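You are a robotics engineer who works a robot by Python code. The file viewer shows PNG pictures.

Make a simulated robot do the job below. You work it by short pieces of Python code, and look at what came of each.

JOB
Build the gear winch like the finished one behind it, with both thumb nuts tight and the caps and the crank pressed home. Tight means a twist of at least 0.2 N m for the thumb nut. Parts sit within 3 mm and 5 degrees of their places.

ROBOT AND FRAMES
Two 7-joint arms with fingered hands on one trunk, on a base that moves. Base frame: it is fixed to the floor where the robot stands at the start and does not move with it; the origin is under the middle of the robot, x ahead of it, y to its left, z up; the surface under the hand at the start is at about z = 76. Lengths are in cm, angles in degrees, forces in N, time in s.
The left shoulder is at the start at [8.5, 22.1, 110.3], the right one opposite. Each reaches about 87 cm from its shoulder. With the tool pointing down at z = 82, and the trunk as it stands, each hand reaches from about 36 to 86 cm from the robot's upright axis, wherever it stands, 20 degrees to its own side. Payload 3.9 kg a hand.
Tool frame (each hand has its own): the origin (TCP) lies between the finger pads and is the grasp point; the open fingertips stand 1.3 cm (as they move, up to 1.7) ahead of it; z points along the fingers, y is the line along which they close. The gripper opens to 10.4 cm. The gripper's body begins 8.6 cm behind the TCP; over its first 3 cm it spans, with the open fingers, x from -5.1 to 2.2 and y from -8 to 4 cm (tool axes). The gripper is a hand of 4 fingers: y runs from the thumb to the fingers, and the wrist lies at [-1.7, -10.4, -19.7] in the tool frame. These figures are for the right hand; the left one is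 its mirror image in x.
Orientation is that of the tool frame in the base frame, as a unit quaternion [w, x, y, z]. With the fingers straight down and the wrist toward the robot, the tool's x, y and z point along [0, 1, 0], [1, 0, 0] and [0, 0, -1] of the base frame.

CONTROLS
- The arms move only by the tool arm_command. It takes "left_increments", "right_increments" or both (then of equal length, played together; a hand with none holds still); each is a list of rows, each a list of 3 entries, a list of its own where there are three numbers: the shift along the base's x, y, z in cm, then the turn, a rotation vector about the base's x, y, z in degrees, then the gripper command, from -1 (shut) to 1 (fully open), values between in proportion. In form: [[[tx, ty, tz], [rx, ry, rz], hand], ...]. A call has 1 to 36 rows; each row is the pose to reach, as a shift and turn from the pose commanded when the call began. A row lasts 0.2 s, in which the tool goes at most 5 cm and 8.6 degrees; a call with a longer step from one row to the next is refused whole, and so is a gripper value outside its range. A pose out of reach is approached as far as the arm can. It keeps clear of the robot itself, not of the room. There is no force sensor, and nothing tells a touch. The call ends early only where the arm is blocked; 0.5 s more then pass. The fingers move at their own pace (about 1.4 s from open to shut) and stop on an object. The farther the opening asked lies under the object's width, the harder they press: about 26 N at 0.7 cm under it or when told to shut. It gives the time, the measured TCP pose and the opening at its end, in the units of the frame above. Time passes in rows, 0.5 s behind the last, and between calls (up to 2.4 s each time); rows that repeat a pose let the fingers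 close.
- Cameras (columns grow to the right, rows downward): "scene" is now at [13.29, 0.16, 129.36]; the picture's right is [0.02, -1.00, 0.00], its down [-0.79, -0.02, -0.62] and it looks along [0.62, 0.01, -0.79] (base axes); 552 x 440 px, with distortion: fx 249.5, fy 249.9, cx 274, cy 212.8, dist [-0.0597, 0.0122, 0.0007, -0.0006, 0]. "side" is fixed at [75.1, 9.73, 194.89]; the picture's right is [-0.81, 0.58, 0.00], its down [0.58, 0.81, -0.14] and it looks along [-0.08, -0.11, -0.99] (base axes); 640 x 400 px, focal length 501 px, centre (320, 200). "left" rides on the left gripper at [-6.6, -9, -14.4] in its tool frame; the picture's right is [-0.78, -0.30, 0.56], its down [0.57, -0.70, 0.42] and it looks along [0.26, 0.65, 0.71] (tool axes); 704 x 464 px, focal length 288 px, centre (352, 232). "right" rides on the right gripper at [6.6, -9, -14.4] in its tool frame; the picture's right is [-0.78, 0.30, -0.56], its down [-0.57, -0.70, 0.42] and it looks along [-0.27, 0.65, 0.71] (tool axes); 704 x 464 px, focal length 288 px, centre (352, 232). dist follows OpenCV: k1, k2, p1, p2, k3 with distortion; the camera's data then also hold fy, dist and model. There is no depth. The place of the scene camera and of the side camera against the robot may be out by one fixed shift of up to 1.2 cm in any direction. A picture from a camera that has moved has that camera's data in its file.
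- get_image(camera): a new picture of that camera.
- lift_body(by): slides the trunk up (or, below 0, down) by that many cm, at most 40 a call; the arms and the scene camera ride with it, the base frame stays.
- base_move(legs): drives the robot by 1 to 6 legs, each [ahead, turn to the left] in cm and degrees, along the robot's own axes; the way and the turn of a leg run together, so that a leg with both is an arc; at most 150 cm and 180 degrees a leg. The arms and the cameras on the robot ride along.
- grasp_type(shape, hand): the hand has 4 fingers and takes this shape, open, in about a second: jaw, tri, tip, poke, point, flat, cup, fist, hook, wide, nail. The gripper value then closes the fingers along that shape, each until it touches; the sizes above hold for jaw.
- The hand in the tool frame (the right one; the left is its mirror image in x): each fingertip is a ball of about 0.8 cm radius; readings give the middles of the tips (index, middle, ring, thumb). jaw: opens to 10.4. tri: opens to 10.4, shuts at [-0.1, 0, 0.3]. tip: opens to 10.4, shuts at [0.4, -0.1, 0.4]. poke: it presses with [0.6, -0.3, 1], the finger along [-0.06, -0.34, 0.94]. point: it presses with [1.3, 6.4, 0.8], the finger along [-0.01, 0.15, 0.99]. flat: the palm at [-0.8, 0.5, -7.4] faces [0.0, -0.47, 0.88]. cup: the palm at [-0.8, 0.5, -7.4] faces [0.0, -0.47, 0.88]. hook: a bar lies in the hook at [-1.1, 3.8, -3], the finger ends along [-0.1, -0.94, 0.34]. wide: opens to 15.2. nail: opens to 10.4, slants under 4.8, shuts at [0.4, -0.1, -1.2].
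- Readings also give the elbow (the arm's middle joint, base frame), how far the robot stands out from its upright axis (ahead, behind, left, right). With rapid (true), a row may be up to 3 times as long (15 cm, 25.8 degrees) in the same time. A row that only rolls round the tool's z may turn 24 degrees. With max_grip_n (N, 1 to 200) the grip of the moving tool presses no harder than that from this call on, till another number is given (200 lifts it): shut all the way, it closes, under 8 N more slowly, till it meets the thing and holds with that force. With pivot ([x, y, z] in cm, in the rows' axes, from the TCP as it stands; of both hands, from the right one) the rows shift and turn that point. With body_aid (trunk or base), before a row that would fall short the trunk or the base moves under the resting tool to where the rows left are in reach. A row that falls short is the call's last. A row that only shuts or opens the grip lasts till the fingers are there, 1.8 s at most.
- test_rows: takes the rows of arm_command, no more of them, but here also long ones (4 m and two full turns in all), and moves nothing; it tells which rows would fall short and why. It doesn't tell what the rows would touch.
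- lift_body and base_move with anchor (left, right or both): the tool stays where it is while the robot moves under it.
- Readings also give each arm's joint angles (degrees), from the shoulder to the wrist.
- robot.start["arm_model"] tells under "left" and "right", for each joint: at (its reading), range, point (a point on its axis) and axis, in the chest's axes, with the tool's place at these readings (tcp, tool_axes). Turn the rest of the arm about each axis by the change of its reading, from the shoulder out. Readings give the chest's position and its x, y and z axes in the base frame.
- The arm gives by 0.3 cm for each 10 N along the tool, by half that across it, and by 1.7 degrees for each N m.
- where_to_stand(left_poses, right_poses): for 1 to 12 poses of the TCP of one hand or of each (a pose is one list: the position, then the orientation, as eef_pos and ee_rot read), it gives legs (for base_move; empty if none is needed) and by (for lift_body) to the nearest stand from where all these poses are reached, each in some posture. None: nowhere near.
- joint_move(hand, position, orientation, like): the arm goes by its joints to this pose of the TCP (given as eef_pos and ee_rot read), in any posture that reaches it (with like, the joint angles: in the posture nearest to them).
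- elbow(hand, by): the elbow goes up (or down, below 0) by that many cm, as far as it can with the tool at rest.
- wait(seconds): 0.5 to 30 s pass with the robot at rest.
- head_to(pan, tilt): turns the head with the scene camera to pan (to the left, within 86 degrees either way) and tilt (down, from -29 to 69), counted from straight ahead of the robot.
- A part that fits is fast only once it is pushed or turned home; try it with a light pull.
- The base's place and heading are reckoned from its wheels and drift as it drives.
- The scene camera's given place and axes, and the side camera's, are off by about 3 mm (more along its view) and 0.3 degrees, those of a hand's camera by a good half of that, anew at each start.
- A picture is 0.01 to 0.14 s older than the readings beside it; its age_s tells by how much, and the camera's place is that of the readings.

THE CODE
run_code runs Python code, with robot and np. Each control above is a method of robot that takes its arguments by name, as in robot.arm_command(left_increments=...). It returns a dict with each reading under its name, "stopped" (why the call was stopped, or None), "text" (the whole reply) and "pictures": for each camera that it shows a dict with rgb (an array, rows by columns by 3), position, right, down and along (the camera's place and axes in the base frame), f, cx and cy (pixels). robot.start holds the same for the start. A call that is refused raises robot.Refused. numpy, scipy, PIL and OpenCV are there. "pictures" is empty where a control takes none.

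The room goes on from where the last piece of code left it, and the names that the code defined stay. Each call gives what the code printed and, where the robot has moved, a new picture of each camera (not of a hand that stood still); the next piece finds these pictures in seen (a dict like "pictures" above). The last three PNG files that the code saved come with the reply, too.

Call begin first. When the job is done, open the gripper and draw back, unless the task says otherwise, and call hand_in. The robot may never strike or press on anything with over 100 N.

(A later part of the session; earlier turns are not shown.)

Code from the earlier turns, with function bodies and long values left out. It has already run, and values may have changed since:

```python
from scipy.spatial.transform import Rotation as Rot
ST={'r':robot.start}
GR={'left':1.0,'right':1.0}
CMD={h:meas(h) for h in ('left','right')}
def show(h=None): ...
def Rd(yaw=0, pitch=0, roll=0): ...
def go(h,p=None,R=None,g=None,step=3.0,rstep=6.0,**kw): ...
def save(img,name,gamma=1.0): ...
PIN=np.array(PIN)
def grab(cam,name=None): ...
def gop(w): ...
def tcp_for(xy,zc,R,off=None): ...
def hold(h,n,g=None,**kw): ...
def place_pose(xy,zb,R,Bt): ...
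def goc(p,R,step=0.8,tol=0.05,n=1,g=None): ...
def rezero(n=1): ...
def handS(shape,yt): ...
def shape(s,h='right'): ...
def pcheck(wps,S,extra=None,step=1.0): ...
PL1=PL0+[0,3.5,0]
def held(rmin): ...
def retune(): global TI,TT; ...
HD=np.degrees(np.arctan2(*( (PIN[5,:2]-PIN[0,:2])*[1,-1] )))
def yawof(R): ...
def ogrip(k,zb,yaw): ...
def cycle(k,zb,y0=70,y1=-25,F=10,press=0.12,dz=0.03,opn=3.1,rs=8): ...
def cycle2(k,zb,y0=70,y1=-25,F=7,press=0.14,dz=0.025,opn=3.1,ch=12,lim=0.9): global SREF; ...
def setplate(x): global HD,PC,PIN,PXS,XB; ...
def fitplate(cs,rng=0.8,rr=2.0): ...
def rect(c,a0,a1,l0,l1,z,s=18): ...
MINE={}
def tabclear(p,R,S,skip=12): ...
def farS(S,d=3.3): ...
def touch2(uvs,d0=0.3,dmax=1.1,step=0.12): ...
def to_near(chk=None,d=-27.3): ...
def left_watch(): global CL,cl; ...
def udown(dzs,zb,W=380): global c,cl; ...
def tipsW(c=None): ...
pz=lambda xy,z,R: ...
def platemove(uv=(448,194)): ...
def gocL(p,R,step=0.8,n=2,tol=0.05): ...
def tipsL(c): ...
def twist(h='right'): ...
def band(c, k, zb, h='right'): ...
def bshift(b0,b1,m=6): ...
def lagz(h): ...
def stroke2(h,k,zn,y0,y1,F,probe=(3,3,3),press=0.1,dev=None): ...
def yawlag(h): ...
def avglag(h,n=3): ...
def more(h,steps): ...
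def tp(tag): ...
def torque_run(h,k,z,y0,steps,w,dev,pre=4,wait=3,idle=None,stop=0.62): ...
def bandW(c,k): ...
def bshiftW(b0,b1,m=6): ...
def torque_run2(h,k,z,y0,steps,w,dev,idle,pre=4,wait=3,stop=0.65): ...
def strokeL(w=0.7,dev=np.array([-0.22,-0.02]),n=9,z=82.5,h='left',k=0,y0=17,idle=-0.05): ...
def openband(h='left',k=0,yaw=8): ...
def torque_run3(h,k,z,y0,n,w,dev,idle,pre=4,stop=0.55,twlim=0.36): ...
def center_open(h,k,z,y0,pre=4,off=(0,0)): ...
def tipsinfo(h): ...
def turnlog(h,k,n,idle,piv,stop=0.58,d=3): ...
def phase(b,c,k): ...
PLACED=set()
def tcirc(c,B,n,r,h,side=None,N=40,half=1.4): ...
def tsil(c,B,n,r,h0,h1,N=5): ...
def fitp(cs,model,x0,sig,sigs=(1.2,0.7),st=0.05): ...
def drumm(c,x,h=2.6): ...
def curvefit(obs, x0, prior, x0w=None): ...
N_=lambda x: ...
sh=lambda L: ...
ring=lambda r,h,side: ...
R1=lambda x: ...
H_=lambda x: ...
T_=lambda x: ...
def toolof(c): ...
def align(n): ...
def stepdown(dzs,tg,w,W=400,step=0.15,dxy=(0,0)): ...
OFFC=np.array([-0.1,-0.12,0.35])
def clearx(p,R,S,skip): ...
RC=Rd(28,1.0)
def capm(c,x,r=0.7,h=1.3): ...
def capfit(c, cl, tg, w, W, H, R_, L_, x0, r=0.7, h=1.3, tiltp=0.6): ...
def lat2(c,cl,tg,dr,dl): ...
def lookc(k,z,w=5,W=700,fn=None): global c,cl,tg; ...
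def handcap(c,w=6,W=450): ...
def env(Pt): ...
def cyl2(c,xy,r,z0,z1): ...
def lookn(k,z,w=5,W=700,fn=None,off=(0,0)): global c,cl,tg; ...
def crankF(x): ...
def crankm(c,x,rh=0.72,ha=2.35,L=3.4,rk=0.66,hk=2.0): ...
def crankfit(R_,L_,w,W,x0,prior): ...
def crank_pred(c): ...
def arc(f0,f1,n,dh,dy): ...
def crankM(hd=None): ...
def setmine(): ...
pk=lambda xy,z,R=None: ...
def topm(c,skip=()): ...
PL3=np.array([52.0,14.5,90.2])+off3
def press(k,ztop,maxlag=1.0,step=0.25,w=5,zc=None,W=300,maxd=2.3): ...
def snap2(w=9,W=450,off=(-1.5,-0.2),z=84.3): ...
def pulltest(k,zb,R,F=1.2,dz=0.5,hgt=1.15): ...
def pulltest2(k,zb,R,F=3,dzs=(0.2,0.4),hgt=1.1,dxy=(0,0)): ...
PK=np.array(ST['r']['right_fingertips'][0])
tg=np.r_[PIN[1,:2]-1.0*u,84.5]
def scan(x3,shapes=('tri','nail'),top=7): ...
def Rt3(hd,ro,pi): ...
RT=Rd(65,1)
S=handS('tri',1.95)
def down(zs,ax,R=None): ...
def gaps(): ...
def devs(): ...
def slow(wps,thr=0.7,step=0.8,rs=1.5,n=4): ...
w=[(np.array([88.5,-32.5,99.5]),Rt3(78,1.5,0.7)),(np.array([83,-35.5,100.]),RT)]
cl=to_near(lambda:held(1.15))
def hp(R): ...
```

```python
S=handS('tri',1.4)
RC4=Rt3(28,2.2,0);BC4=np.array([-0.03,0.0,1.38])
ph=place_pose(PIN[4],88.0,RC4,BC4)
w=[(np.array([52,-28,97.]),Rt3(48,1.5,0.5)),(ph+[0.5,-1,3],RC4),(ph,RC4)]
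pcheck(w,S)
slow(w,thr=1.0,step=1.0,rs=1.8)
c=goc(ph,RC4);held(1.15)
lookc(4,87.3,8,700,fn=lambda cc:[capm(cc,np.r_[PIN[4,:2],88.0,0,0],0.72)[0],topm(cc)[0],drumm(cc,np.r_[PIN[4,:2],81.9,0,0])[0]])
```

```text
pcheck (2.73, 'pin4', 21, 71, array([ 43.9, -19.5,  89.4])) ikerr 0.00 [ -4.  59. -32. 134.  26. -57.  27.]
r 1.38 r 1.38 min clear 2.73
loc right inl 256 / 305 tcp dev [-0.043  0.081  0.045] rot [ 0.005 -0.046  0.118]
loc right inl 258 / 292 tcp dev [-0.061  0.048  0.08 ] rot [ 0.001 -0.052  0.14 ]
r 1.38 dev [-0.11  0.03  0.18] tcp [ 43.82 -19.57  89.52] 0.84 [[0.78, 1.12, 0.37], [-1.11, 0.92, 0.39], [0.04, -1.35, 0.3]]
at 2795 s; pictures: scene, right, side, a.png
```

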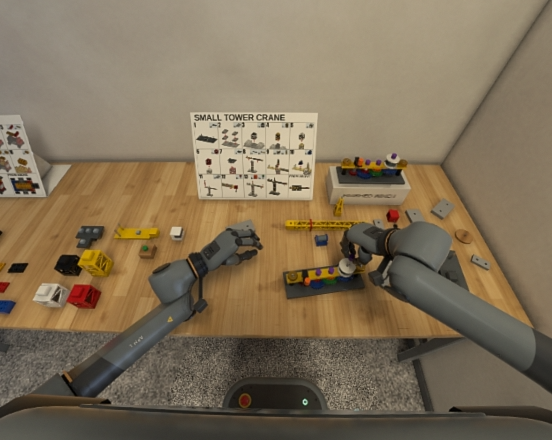

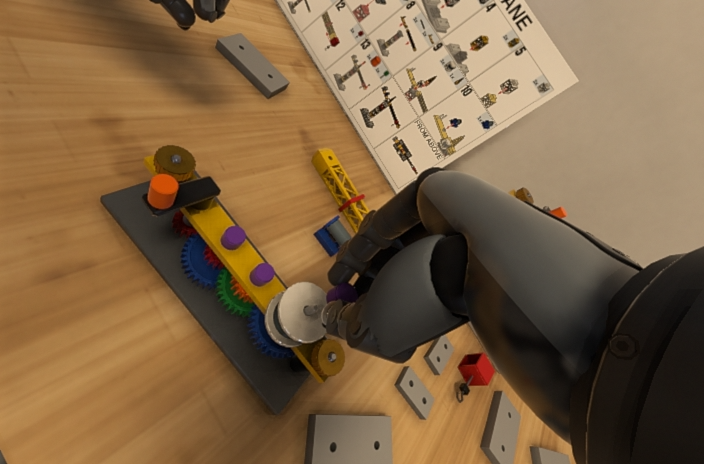

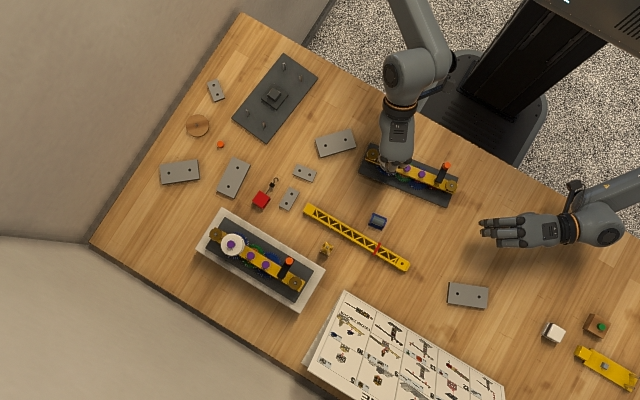

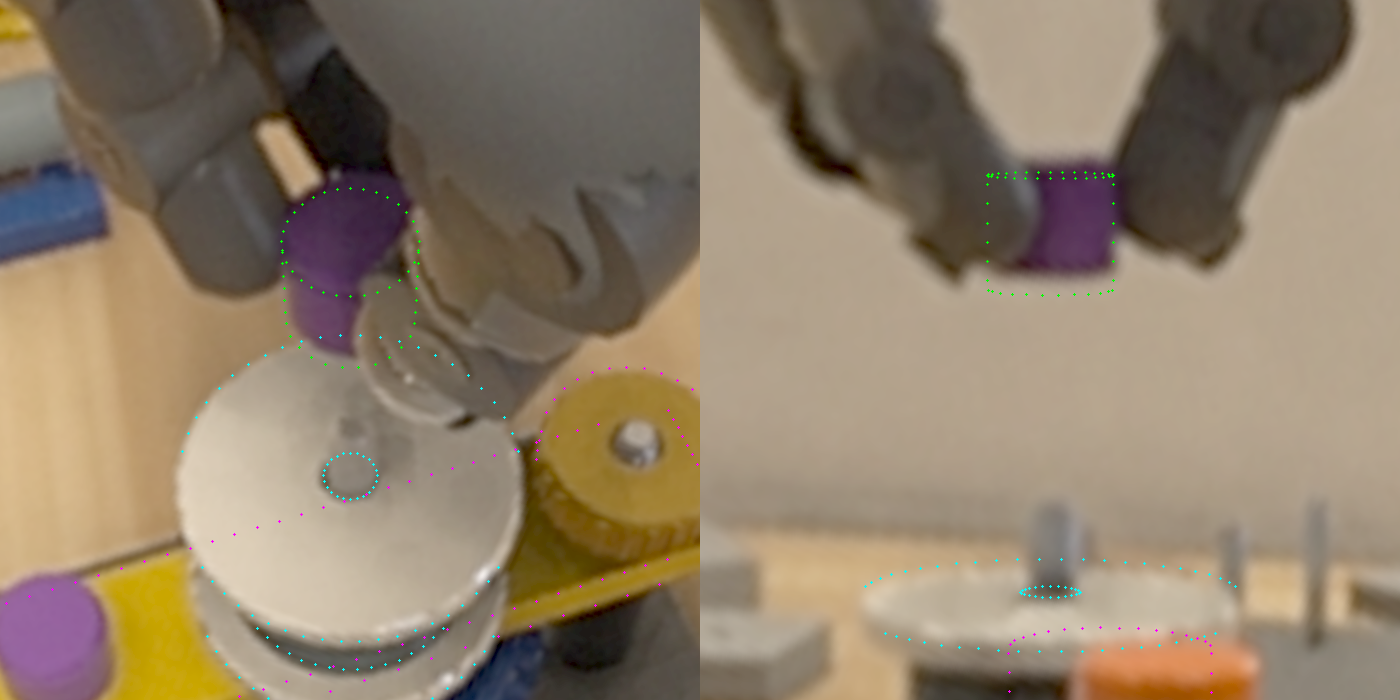

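```python
go('right',CMD['right'][0]-[0,0,2.3],step=0.4);held(1.15)
lookc(4,85.9,4.5,700,fn=lambda cc:[capm(cc,np.r_[PIN[4,:2],85.95,0,0],0.72)[0],tcirc(cc,np.r_[PIN[4,:2],85.65],[0,0,1],0.27,0)[0]])
```

```text
r 1.38 dev [-0.05  0.08  0.17] tcp [ 43.89 -19.52  87.2 ] 0.84 [[0.78, 1.12, 0.37], [-1.11, 0.92, 0.39], [0.04, -1.35, 0.3]]
at 2796 s; pictures: scene, right, side, a.png
```

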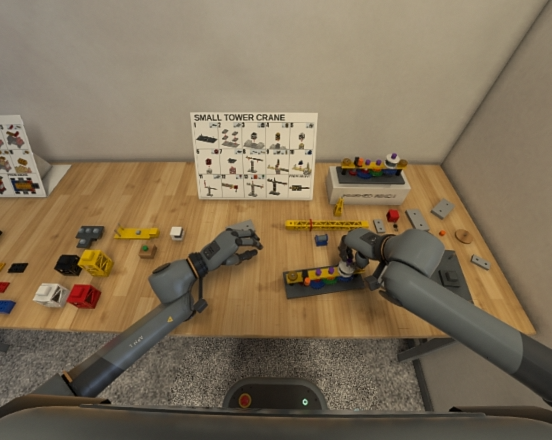

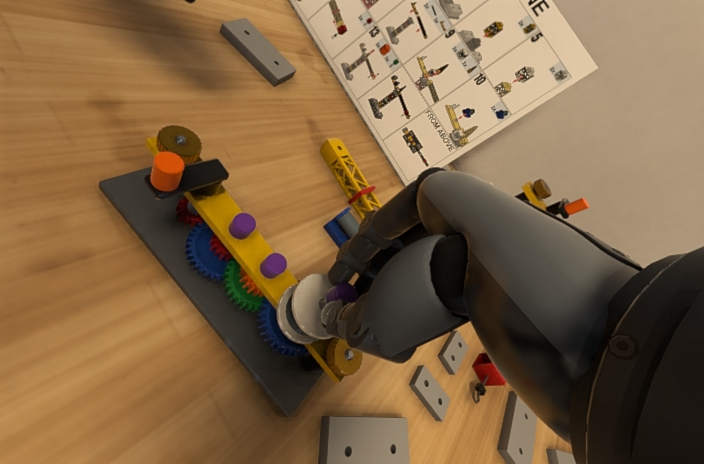

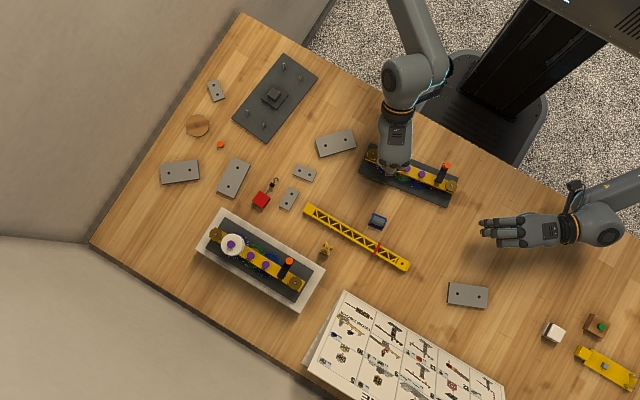

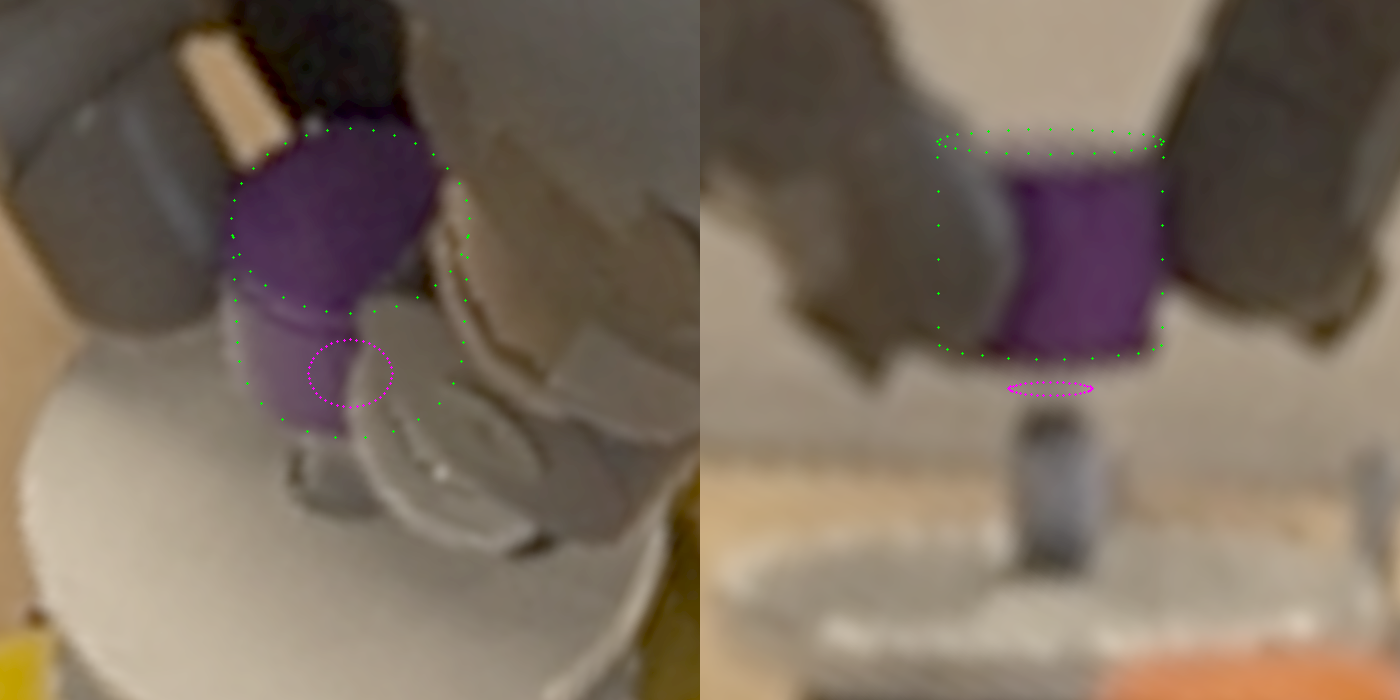

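```python
dxy=lat2(c,cl,tg,0.015,0.025);print(dxy)
P0=CMD['right'][0].copy()
go('right',P0+np.r_[dxy,0],step=0.1)
c,cl=stepdown([0.3,0.55,0.8],np.r_[PIN[4,:2],85.5],4.5,440)
```

```text
[-0.023 -0.011]
0.3 dev [0.04 0.11 0.16] 0.84 [[0.78, 1.12, 0.37], [-1.11, 0.92, 0.39], [0.04, -1.35, 0.3]]
0.55 dev [0.03 0.11 0.14] 0.84 [[0.78, 1.12, 0.37], [-1.11, 0.92, 0.39], [0.04, -1.35, 0.3]]
0.8 dev [-0.    0.02  0.07] 0.84 [[0.78, 1.12, 0.37], [-1.11, 0.92, 0.39], [0.04, -1.35, 0.3]]
at 2799 s; pictures: scene, right, side, a.png
```

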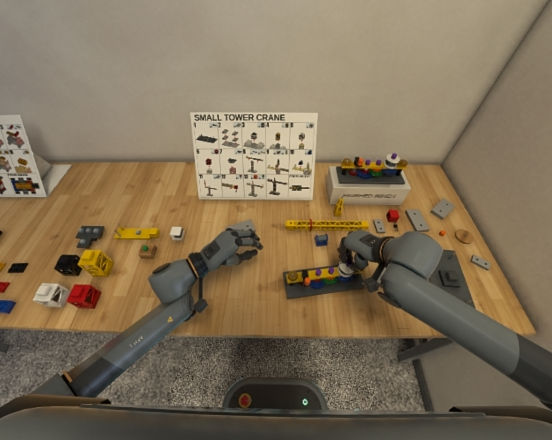

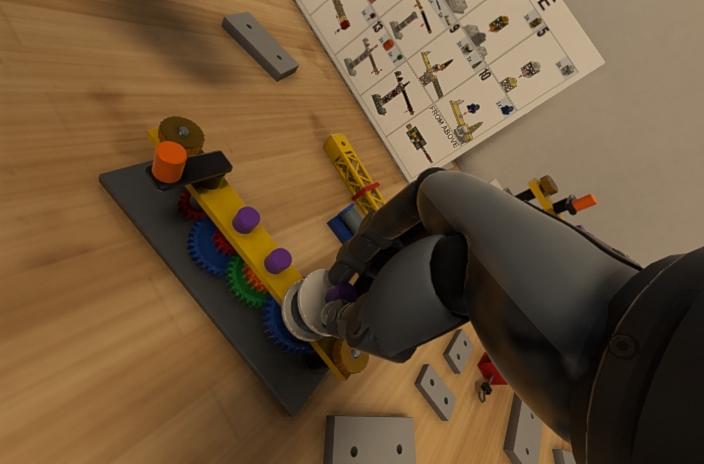

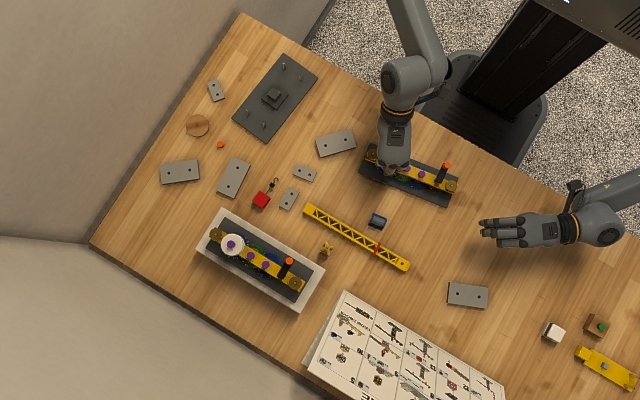

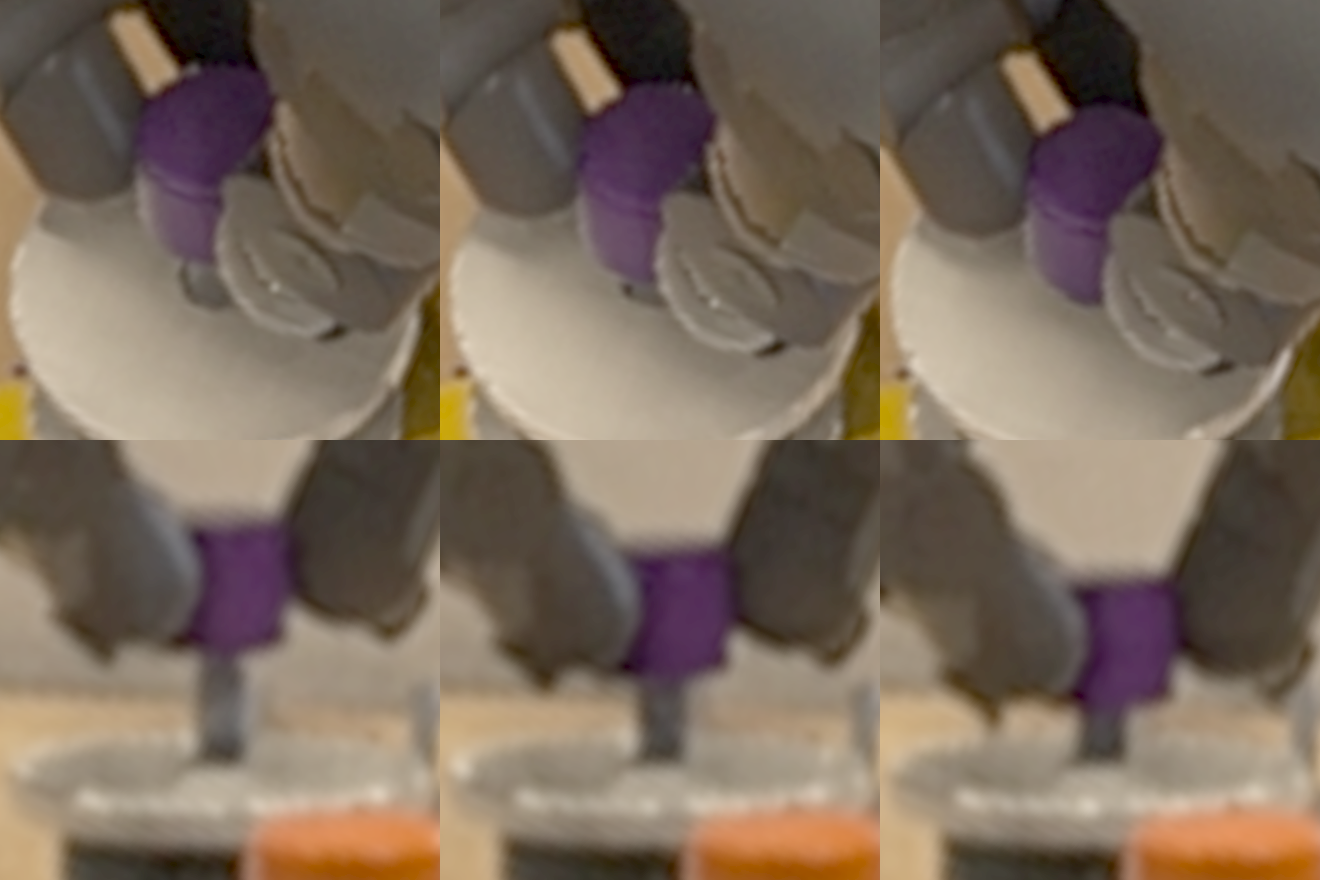

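```python
c,cl=stepdown([0.2,0.35,0.5],np.r_[PIN[4,:2],85.3],4.5,440)
```

```text
0.2 dev [-0.02  0.03  0.12] 0.84 [[0.78, 1.12, 0.37], [-1.11, 0.92, 0.39], [0.04, -1.35, 0.3]]
0.35 dev [-0.02  0.05  0.1 ] 0.83 [[0.78, 1.12, 0.37], [-1.11, 0.92, 0.39], [0.04, -1.35, 0.3]]
0.5 dev [-0.02  0.05  0.15] 0.83 [[0.78, 1.12, 0.37], [-1.11, 0.92, 0.39], [0.04, -1.35, 0.3]]
at 2800 s; pictures: scene, right, side, a.png
```

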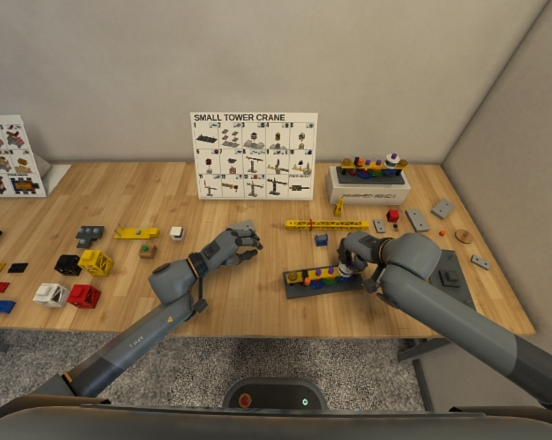

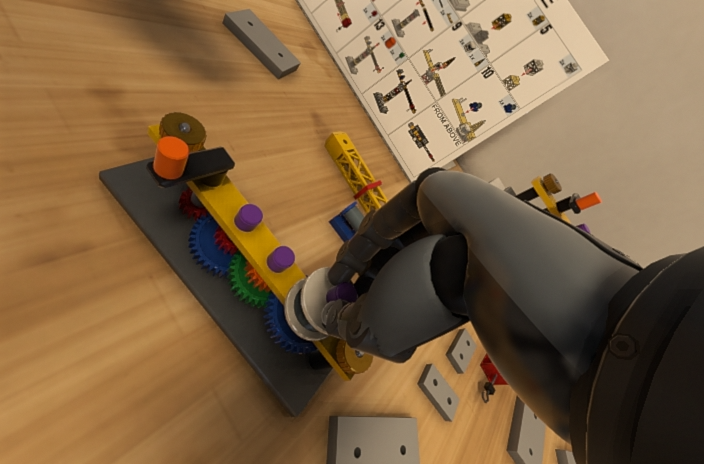

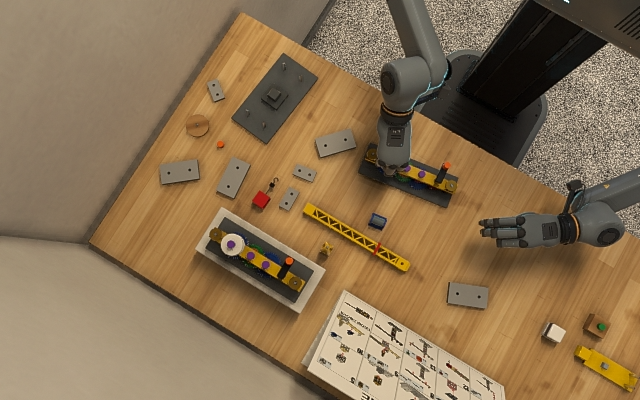

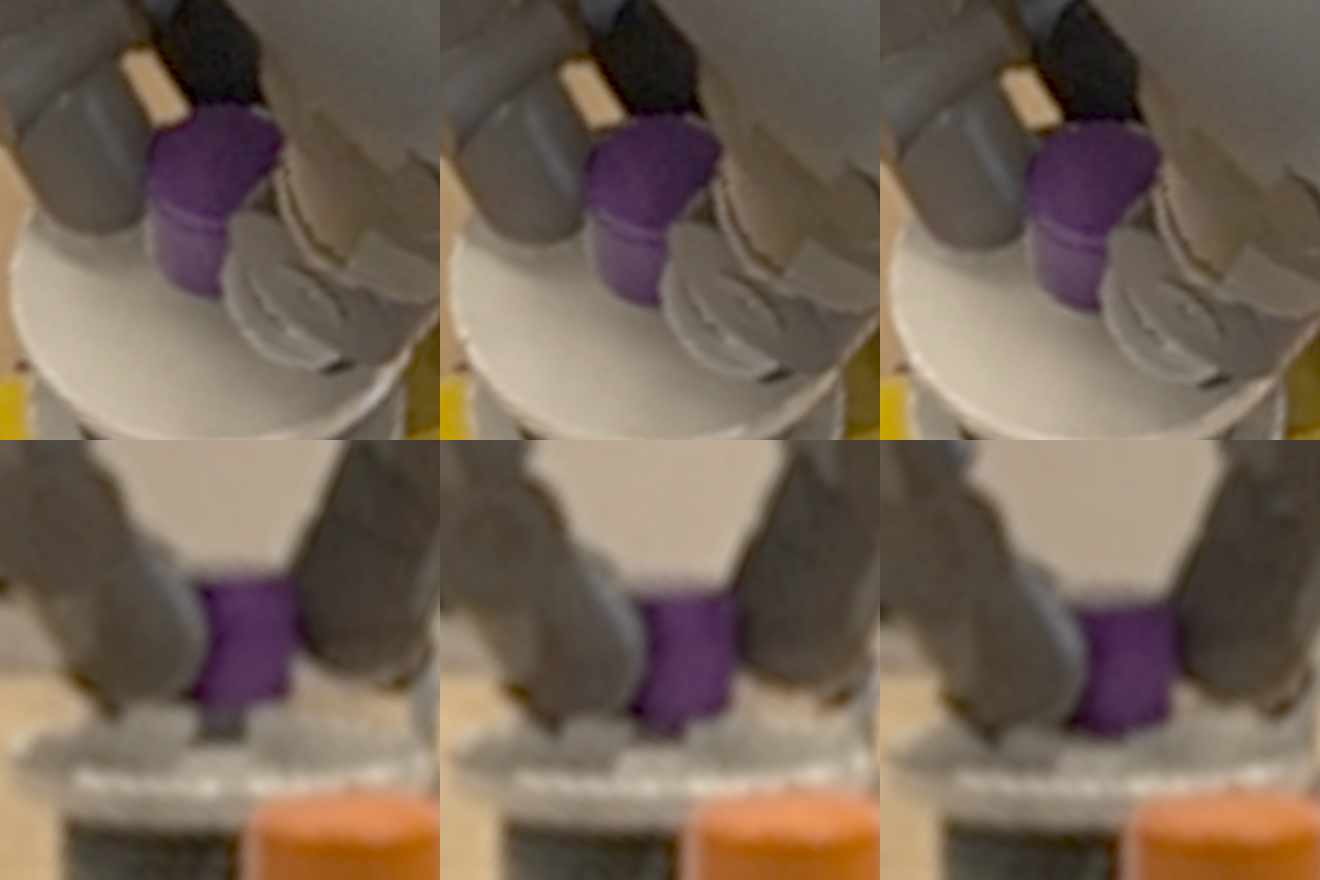

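```python
go('right',CMD['right'][0]+[0,0,0.06],step=0.1)
hold('right',1,gop(2.3));hold('right',2);print(ST['r']['right_fingertips'])
go('right',CMD['right'][0]+[0,0,3.0],step=0.5)
PLACED.add('cap4')
lookc(4,84.55,5,700)
```

```text
[[0.92, 1.86, 0.38], [-1.12, 1.82, 0.4], [-2.94, -0.69, -5.49], [0.0, -2.01, 0.31]]
dev [-0.03  0.03  0.15] tcp [ 43.88 -19.58  88.94] 2.19 [[0.92, 1.86, 0.38], [-1.12, 1.82, 0.4], [0.0, -2.01, 0.31]]
at 2804 s; pictures: scene, right, side, a.png
```

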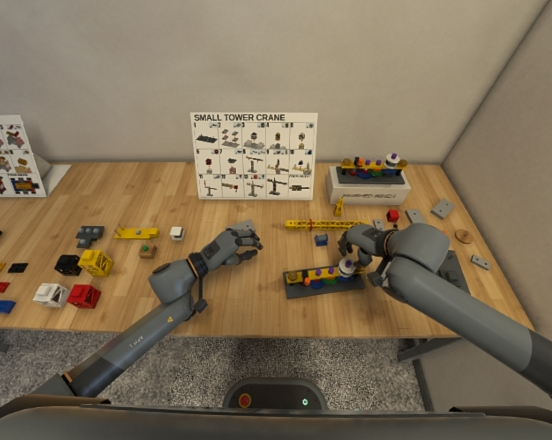

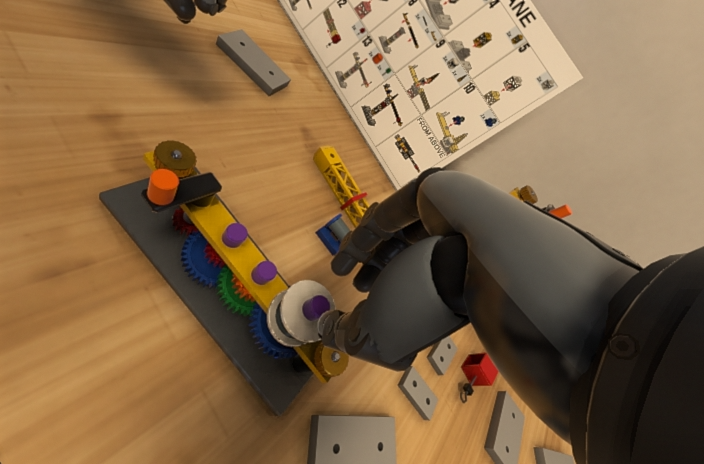

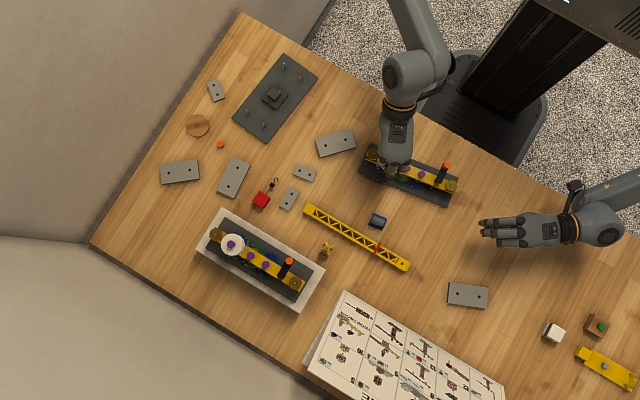

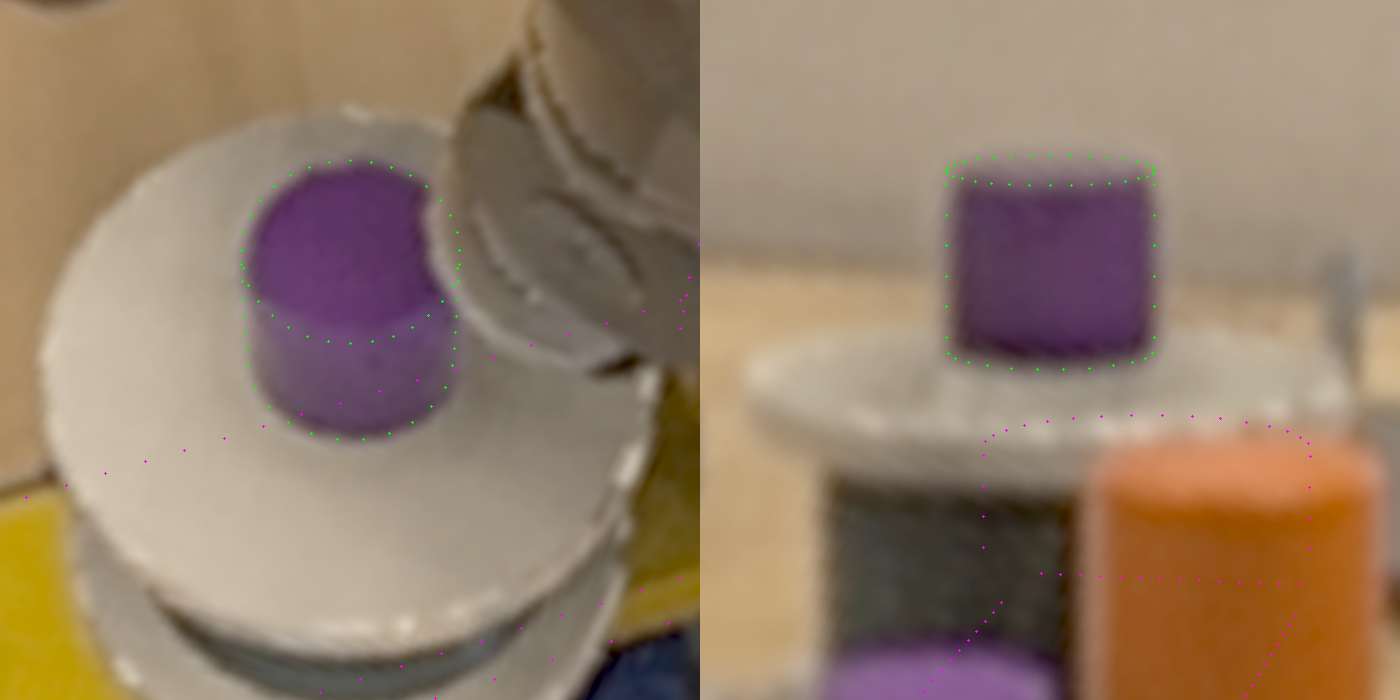

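```python
setmine();MINE['cap4']=(PIN[4,:2].copy(),0.75,84.5,85.9)
go('right',CMD['right'][0]+[0,0,5.0],step=1.5)
hold('right',1,max_grip_n=200)
shape('poke');print(ST['r']['right_fingertips'],GR['right'],PK)
```

```text
[[0.7, -0.05, 0.38], [-1.13, -0.29, -4.34], [-3.06, -0.74, -5.08], [1.69, 0.07, -3.47]] 1.0 [0.79 0.02 0.28]
at 2807 s; pictures: scene, right, side
```

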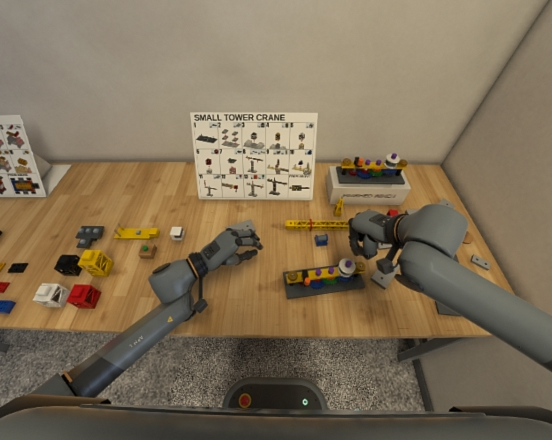

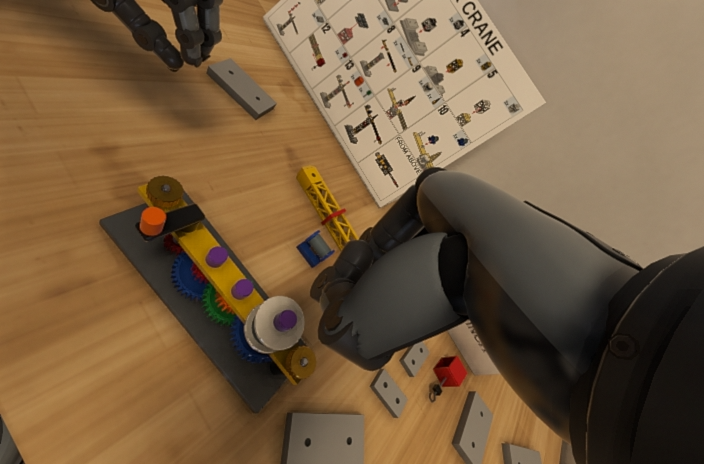

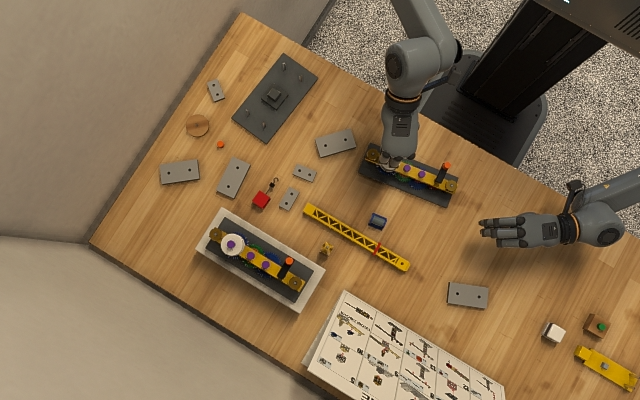

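```python
RPk=Rd(30,24)
PK=np.array(ST['r']['right_fingertips'][0])
go('right',pk(PIN[4,:2],90.5),RPk,step=1.5,rstep=4);hold('right',3);print(ST['r']['right_fingertips'])
PK=np.array(ST['r']['right_fingertips'][0])
c=goc(pk(PIN[4,:2],86.7),RPk,step=0.6);print(ST['r']['right_fingertips'])
lookn(4,86.2,6,700,fn=lambda cc:[capm(cc,np.r_[PIN[4,:2],84.55,0,0],0.74)[0],np.array([np.r_[PIN[4,:2],z] for z in np.arange(85.9,88,0.2)])])
```

```text
[[0.66, -0.12, 0.24], [-1.14, -0.28, -4.52], [-3.05, -0.71, -5.39], [0.74, -0.37, -4.09]]
loc right inl 114 / 152 tcp dev [ 0.078 -0.051  0.042] rot [0.128 0.317 0.147]
loc right inl 110 / 145 tcp dev [0.054 0.017 0.057] rot [0.115 0.284 0.128]
[[0.66, -0.12, 0.24], [-1.14, -0.28, -4.52], [-3.05, -0.71, -5.39], [0.74, -0.37, -4.09]]
dev [0.08 0.04 0.05] tcp [ 44.28 -20.08  87.78] 0.0 [[0.66, -0.12, 0.24], [-1.14, -0.28, -4.52], [0.74, -0.37, -4.09]]
at 2811 s; pictures: scene, right, side, a.png
```

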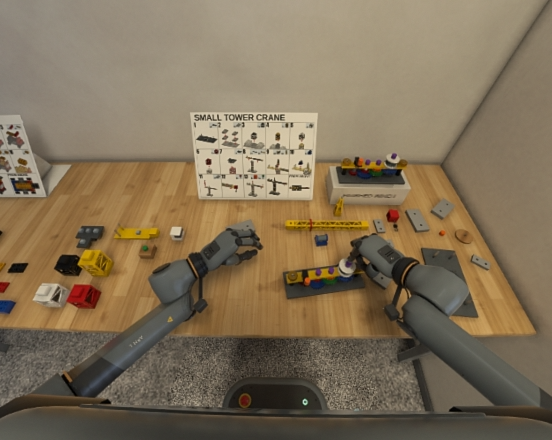

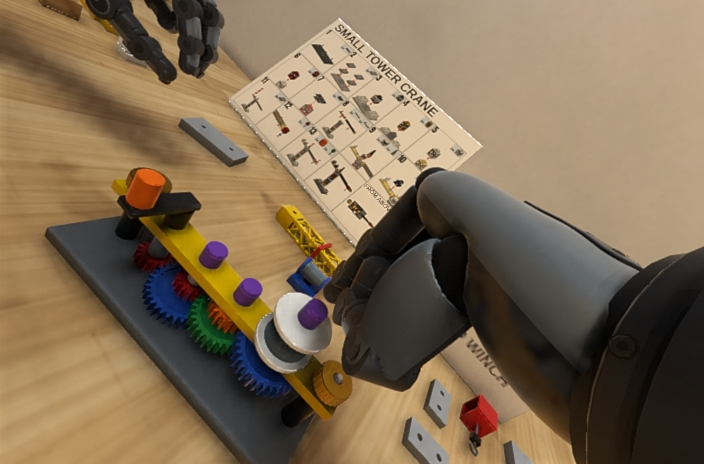

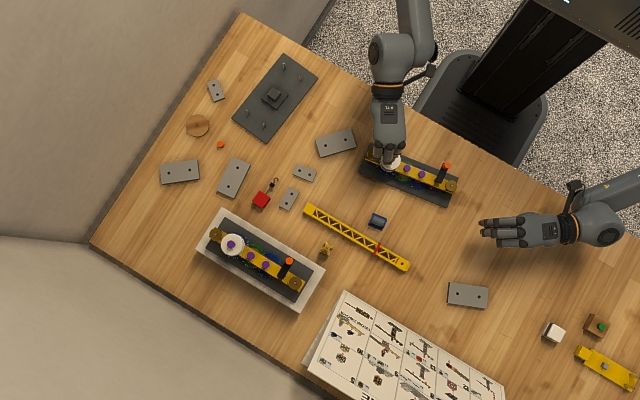

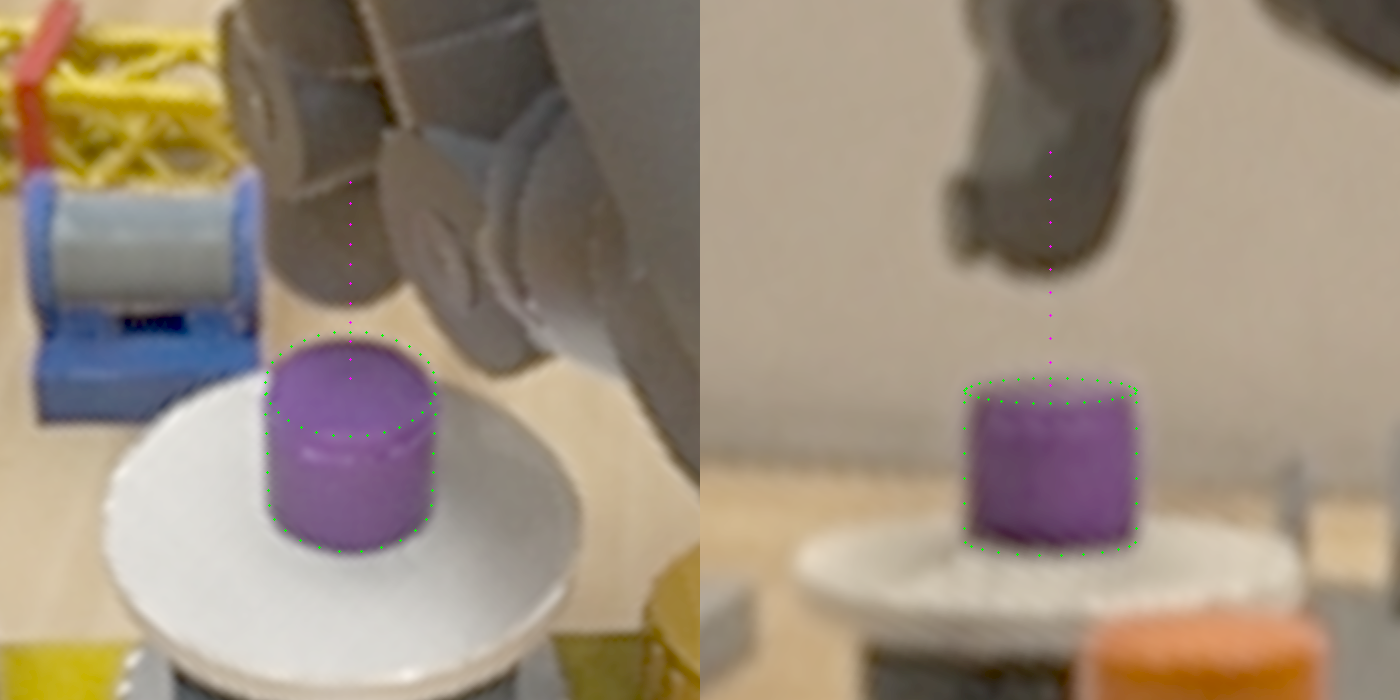

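```python
dxy=lat2(c,cl,tg,0.08,0.05);print(dxy)
go('right',CMD['right'][0]+np.r_[dxy,-0.55],step=0.3)
press(4,85.85,maxlag=0.85,w=5,zc=85.8)
```

```text
[-0.024 -0.083]
d 0.25 lag [ 0.08 -0.08  0.01] F 0 N tip [ 0.66 -0.12  0.24] tipz 85.87
d 0.50 lag [ 0.03  0.02 -0.04] F -1 N tip [0.66 0.03 0.27] tipz 85.61
d 0.75 lag [-0.02 -0.08  0.2 ] F 7 N tip [0.66 0.03 0.27] tipz 85.60
d 1.00 lag [-0.09  0.05  0.5 ] F 17 N tip [0.66 0.03 0.27] tipz 85.65
d 1.25 lag [-0.1   0.08  0.73] F 24 N tip [0.66 0.03 0.27] tipz 85.63
d 1.50 lag [-0.03  0.19  1.08] F 36 N tip [0.66 0.03 0.27] tipz 85.73
at 2820 s; pictures: scene, side, a.png
```

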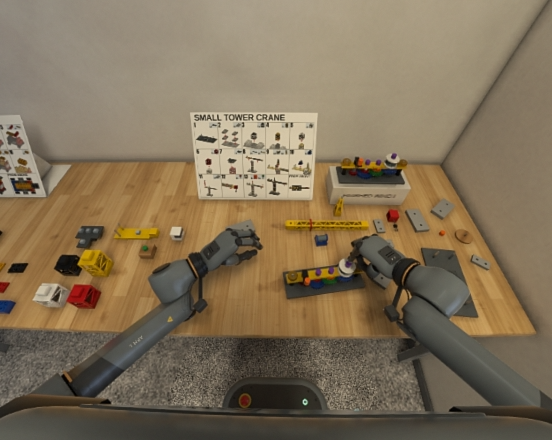

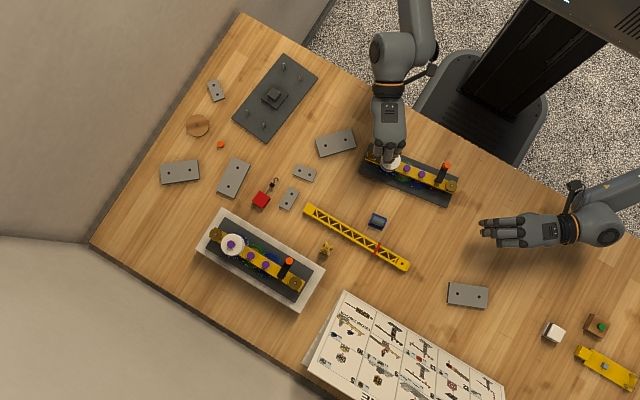

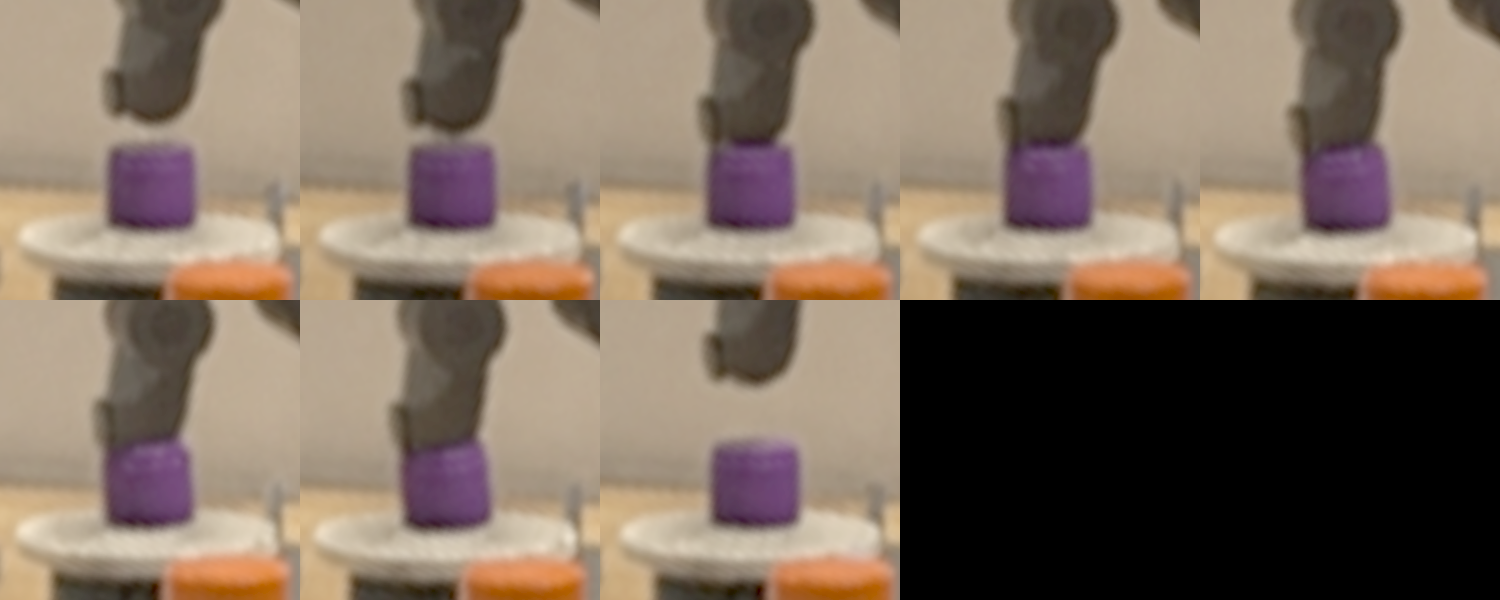

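```python
go('right',CMD['right'][0]+[0,0,6],step=1.5)
go('right',np.r_[PIN[4,:2],94.],RC,step=1.5,rstep=4)
shape('tri');hold('right',1,gop(2.2));hold('right',2);print(ST['r']['right_fingertips'])
go('right',tcp_for(PIN[4,:2],88.5,RC,OFFC),RC,step=1.2);print(ST['r']['right_fingertips'])
p0=pulltest2(4,84.55,RC,3)
```

```text
[[0.81, 1.9, 0.36], [-1.07, 1.96, 0.37], [-3.05, -0.71, -5.39], [-0.01, -2.06, 0.21]]
[[0.81, 1.9, 0.36], [-1.07, 1.96, 0.37], [-3.05, -0.71, -5.39], [-0.01, -2.06, 0.21]]
loc right inl 244 / 287 tcp dev [-0.079  0.007  0.098] rot [0.008 0.228 0.   ]
loc right inl 246 / 318 tcp dev [-0.071 -0.002  0.154] rot [-0.006  0.155 -0.014]
[-0.04  0.01  0.09] [[0.84, 1.11, 0.41], [-1.13, 0.86, 0.31], [-0.06, -1.5, 0.17]] r 1.44
[-0.05 -0.07  0.06] [[0.84, 1.11, 0.41], [-1.13, 0.86, 0.31], [-0.06, -1.5, 0.17]] r 1.44
[ 0.   -0.06  0.14] [[0.84, 1.11, 0.41], [-1.13, 0.86, 0.31], [0.03, -1.53, 0.28]] r 1.46
at 2835 s; pictures: scene, right, side, a.png
```

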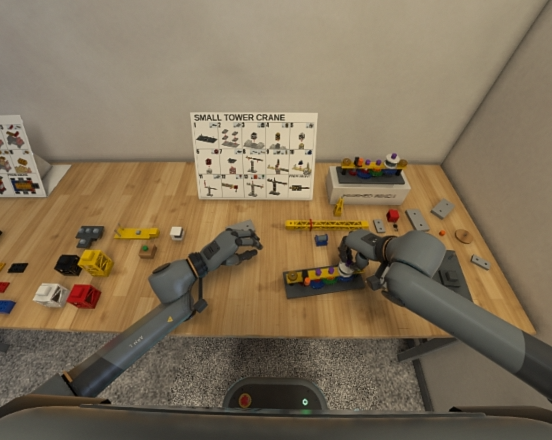

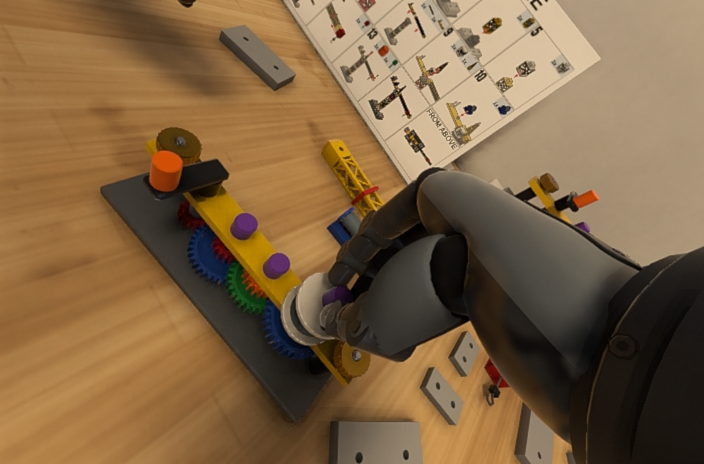

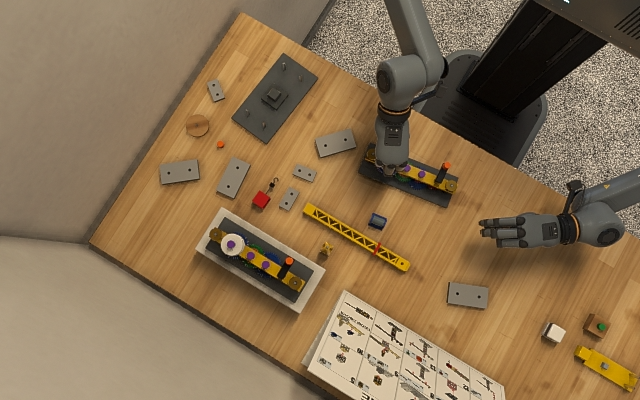

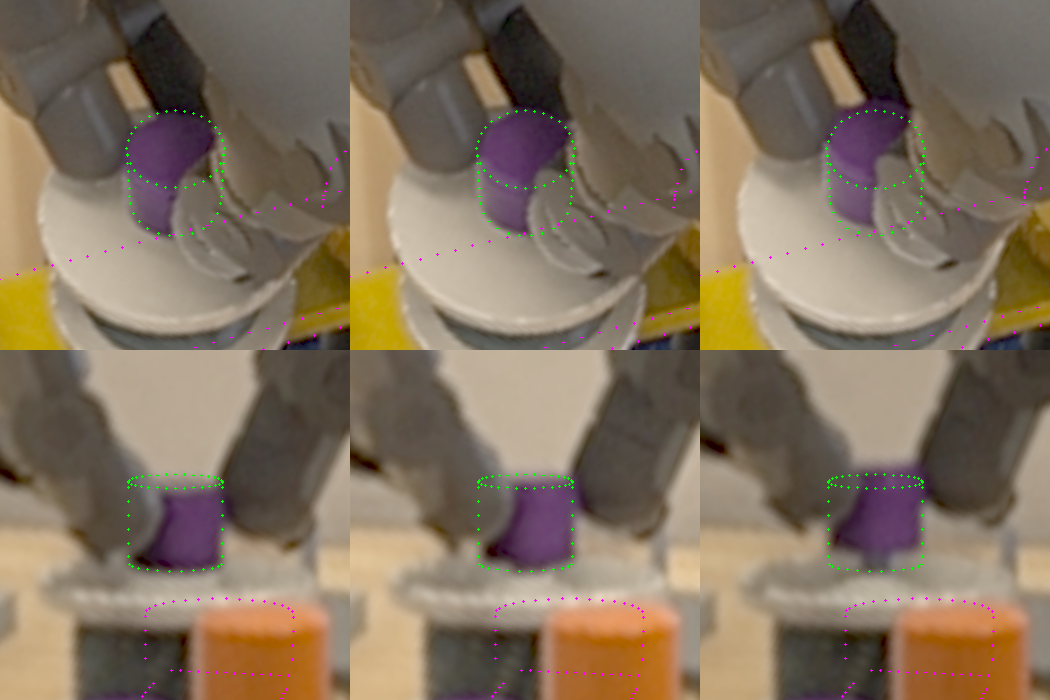

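```python
go('right',p0+[0,0,0.02],step=0.1)
hold('right',1,gop(2.3));hold('right',2)
go('right',CMD['right'][0]+[0,0,3.0],step=0.5)
lookc(4,84.0,6.5,700,fn=lambda cc:[capm(cc,np.r_[PIN[4,:2],84.55,0,0],0.72)[0],topm(cc)[0],drumm(cc,np.r_[PIN[4,:2],81.9,0,0])[0]])
```

```text
dev [-0.06 -0.02  0.26] tcp [ 43.98 -19.49  89.19] 2.17 [[0.87, 1.93, 0.43], [-1.11, 1.86, 0.3], [0.0, -2.03, 0.31]]
at 2840 s; pictures: scene, right, side, a.png
```

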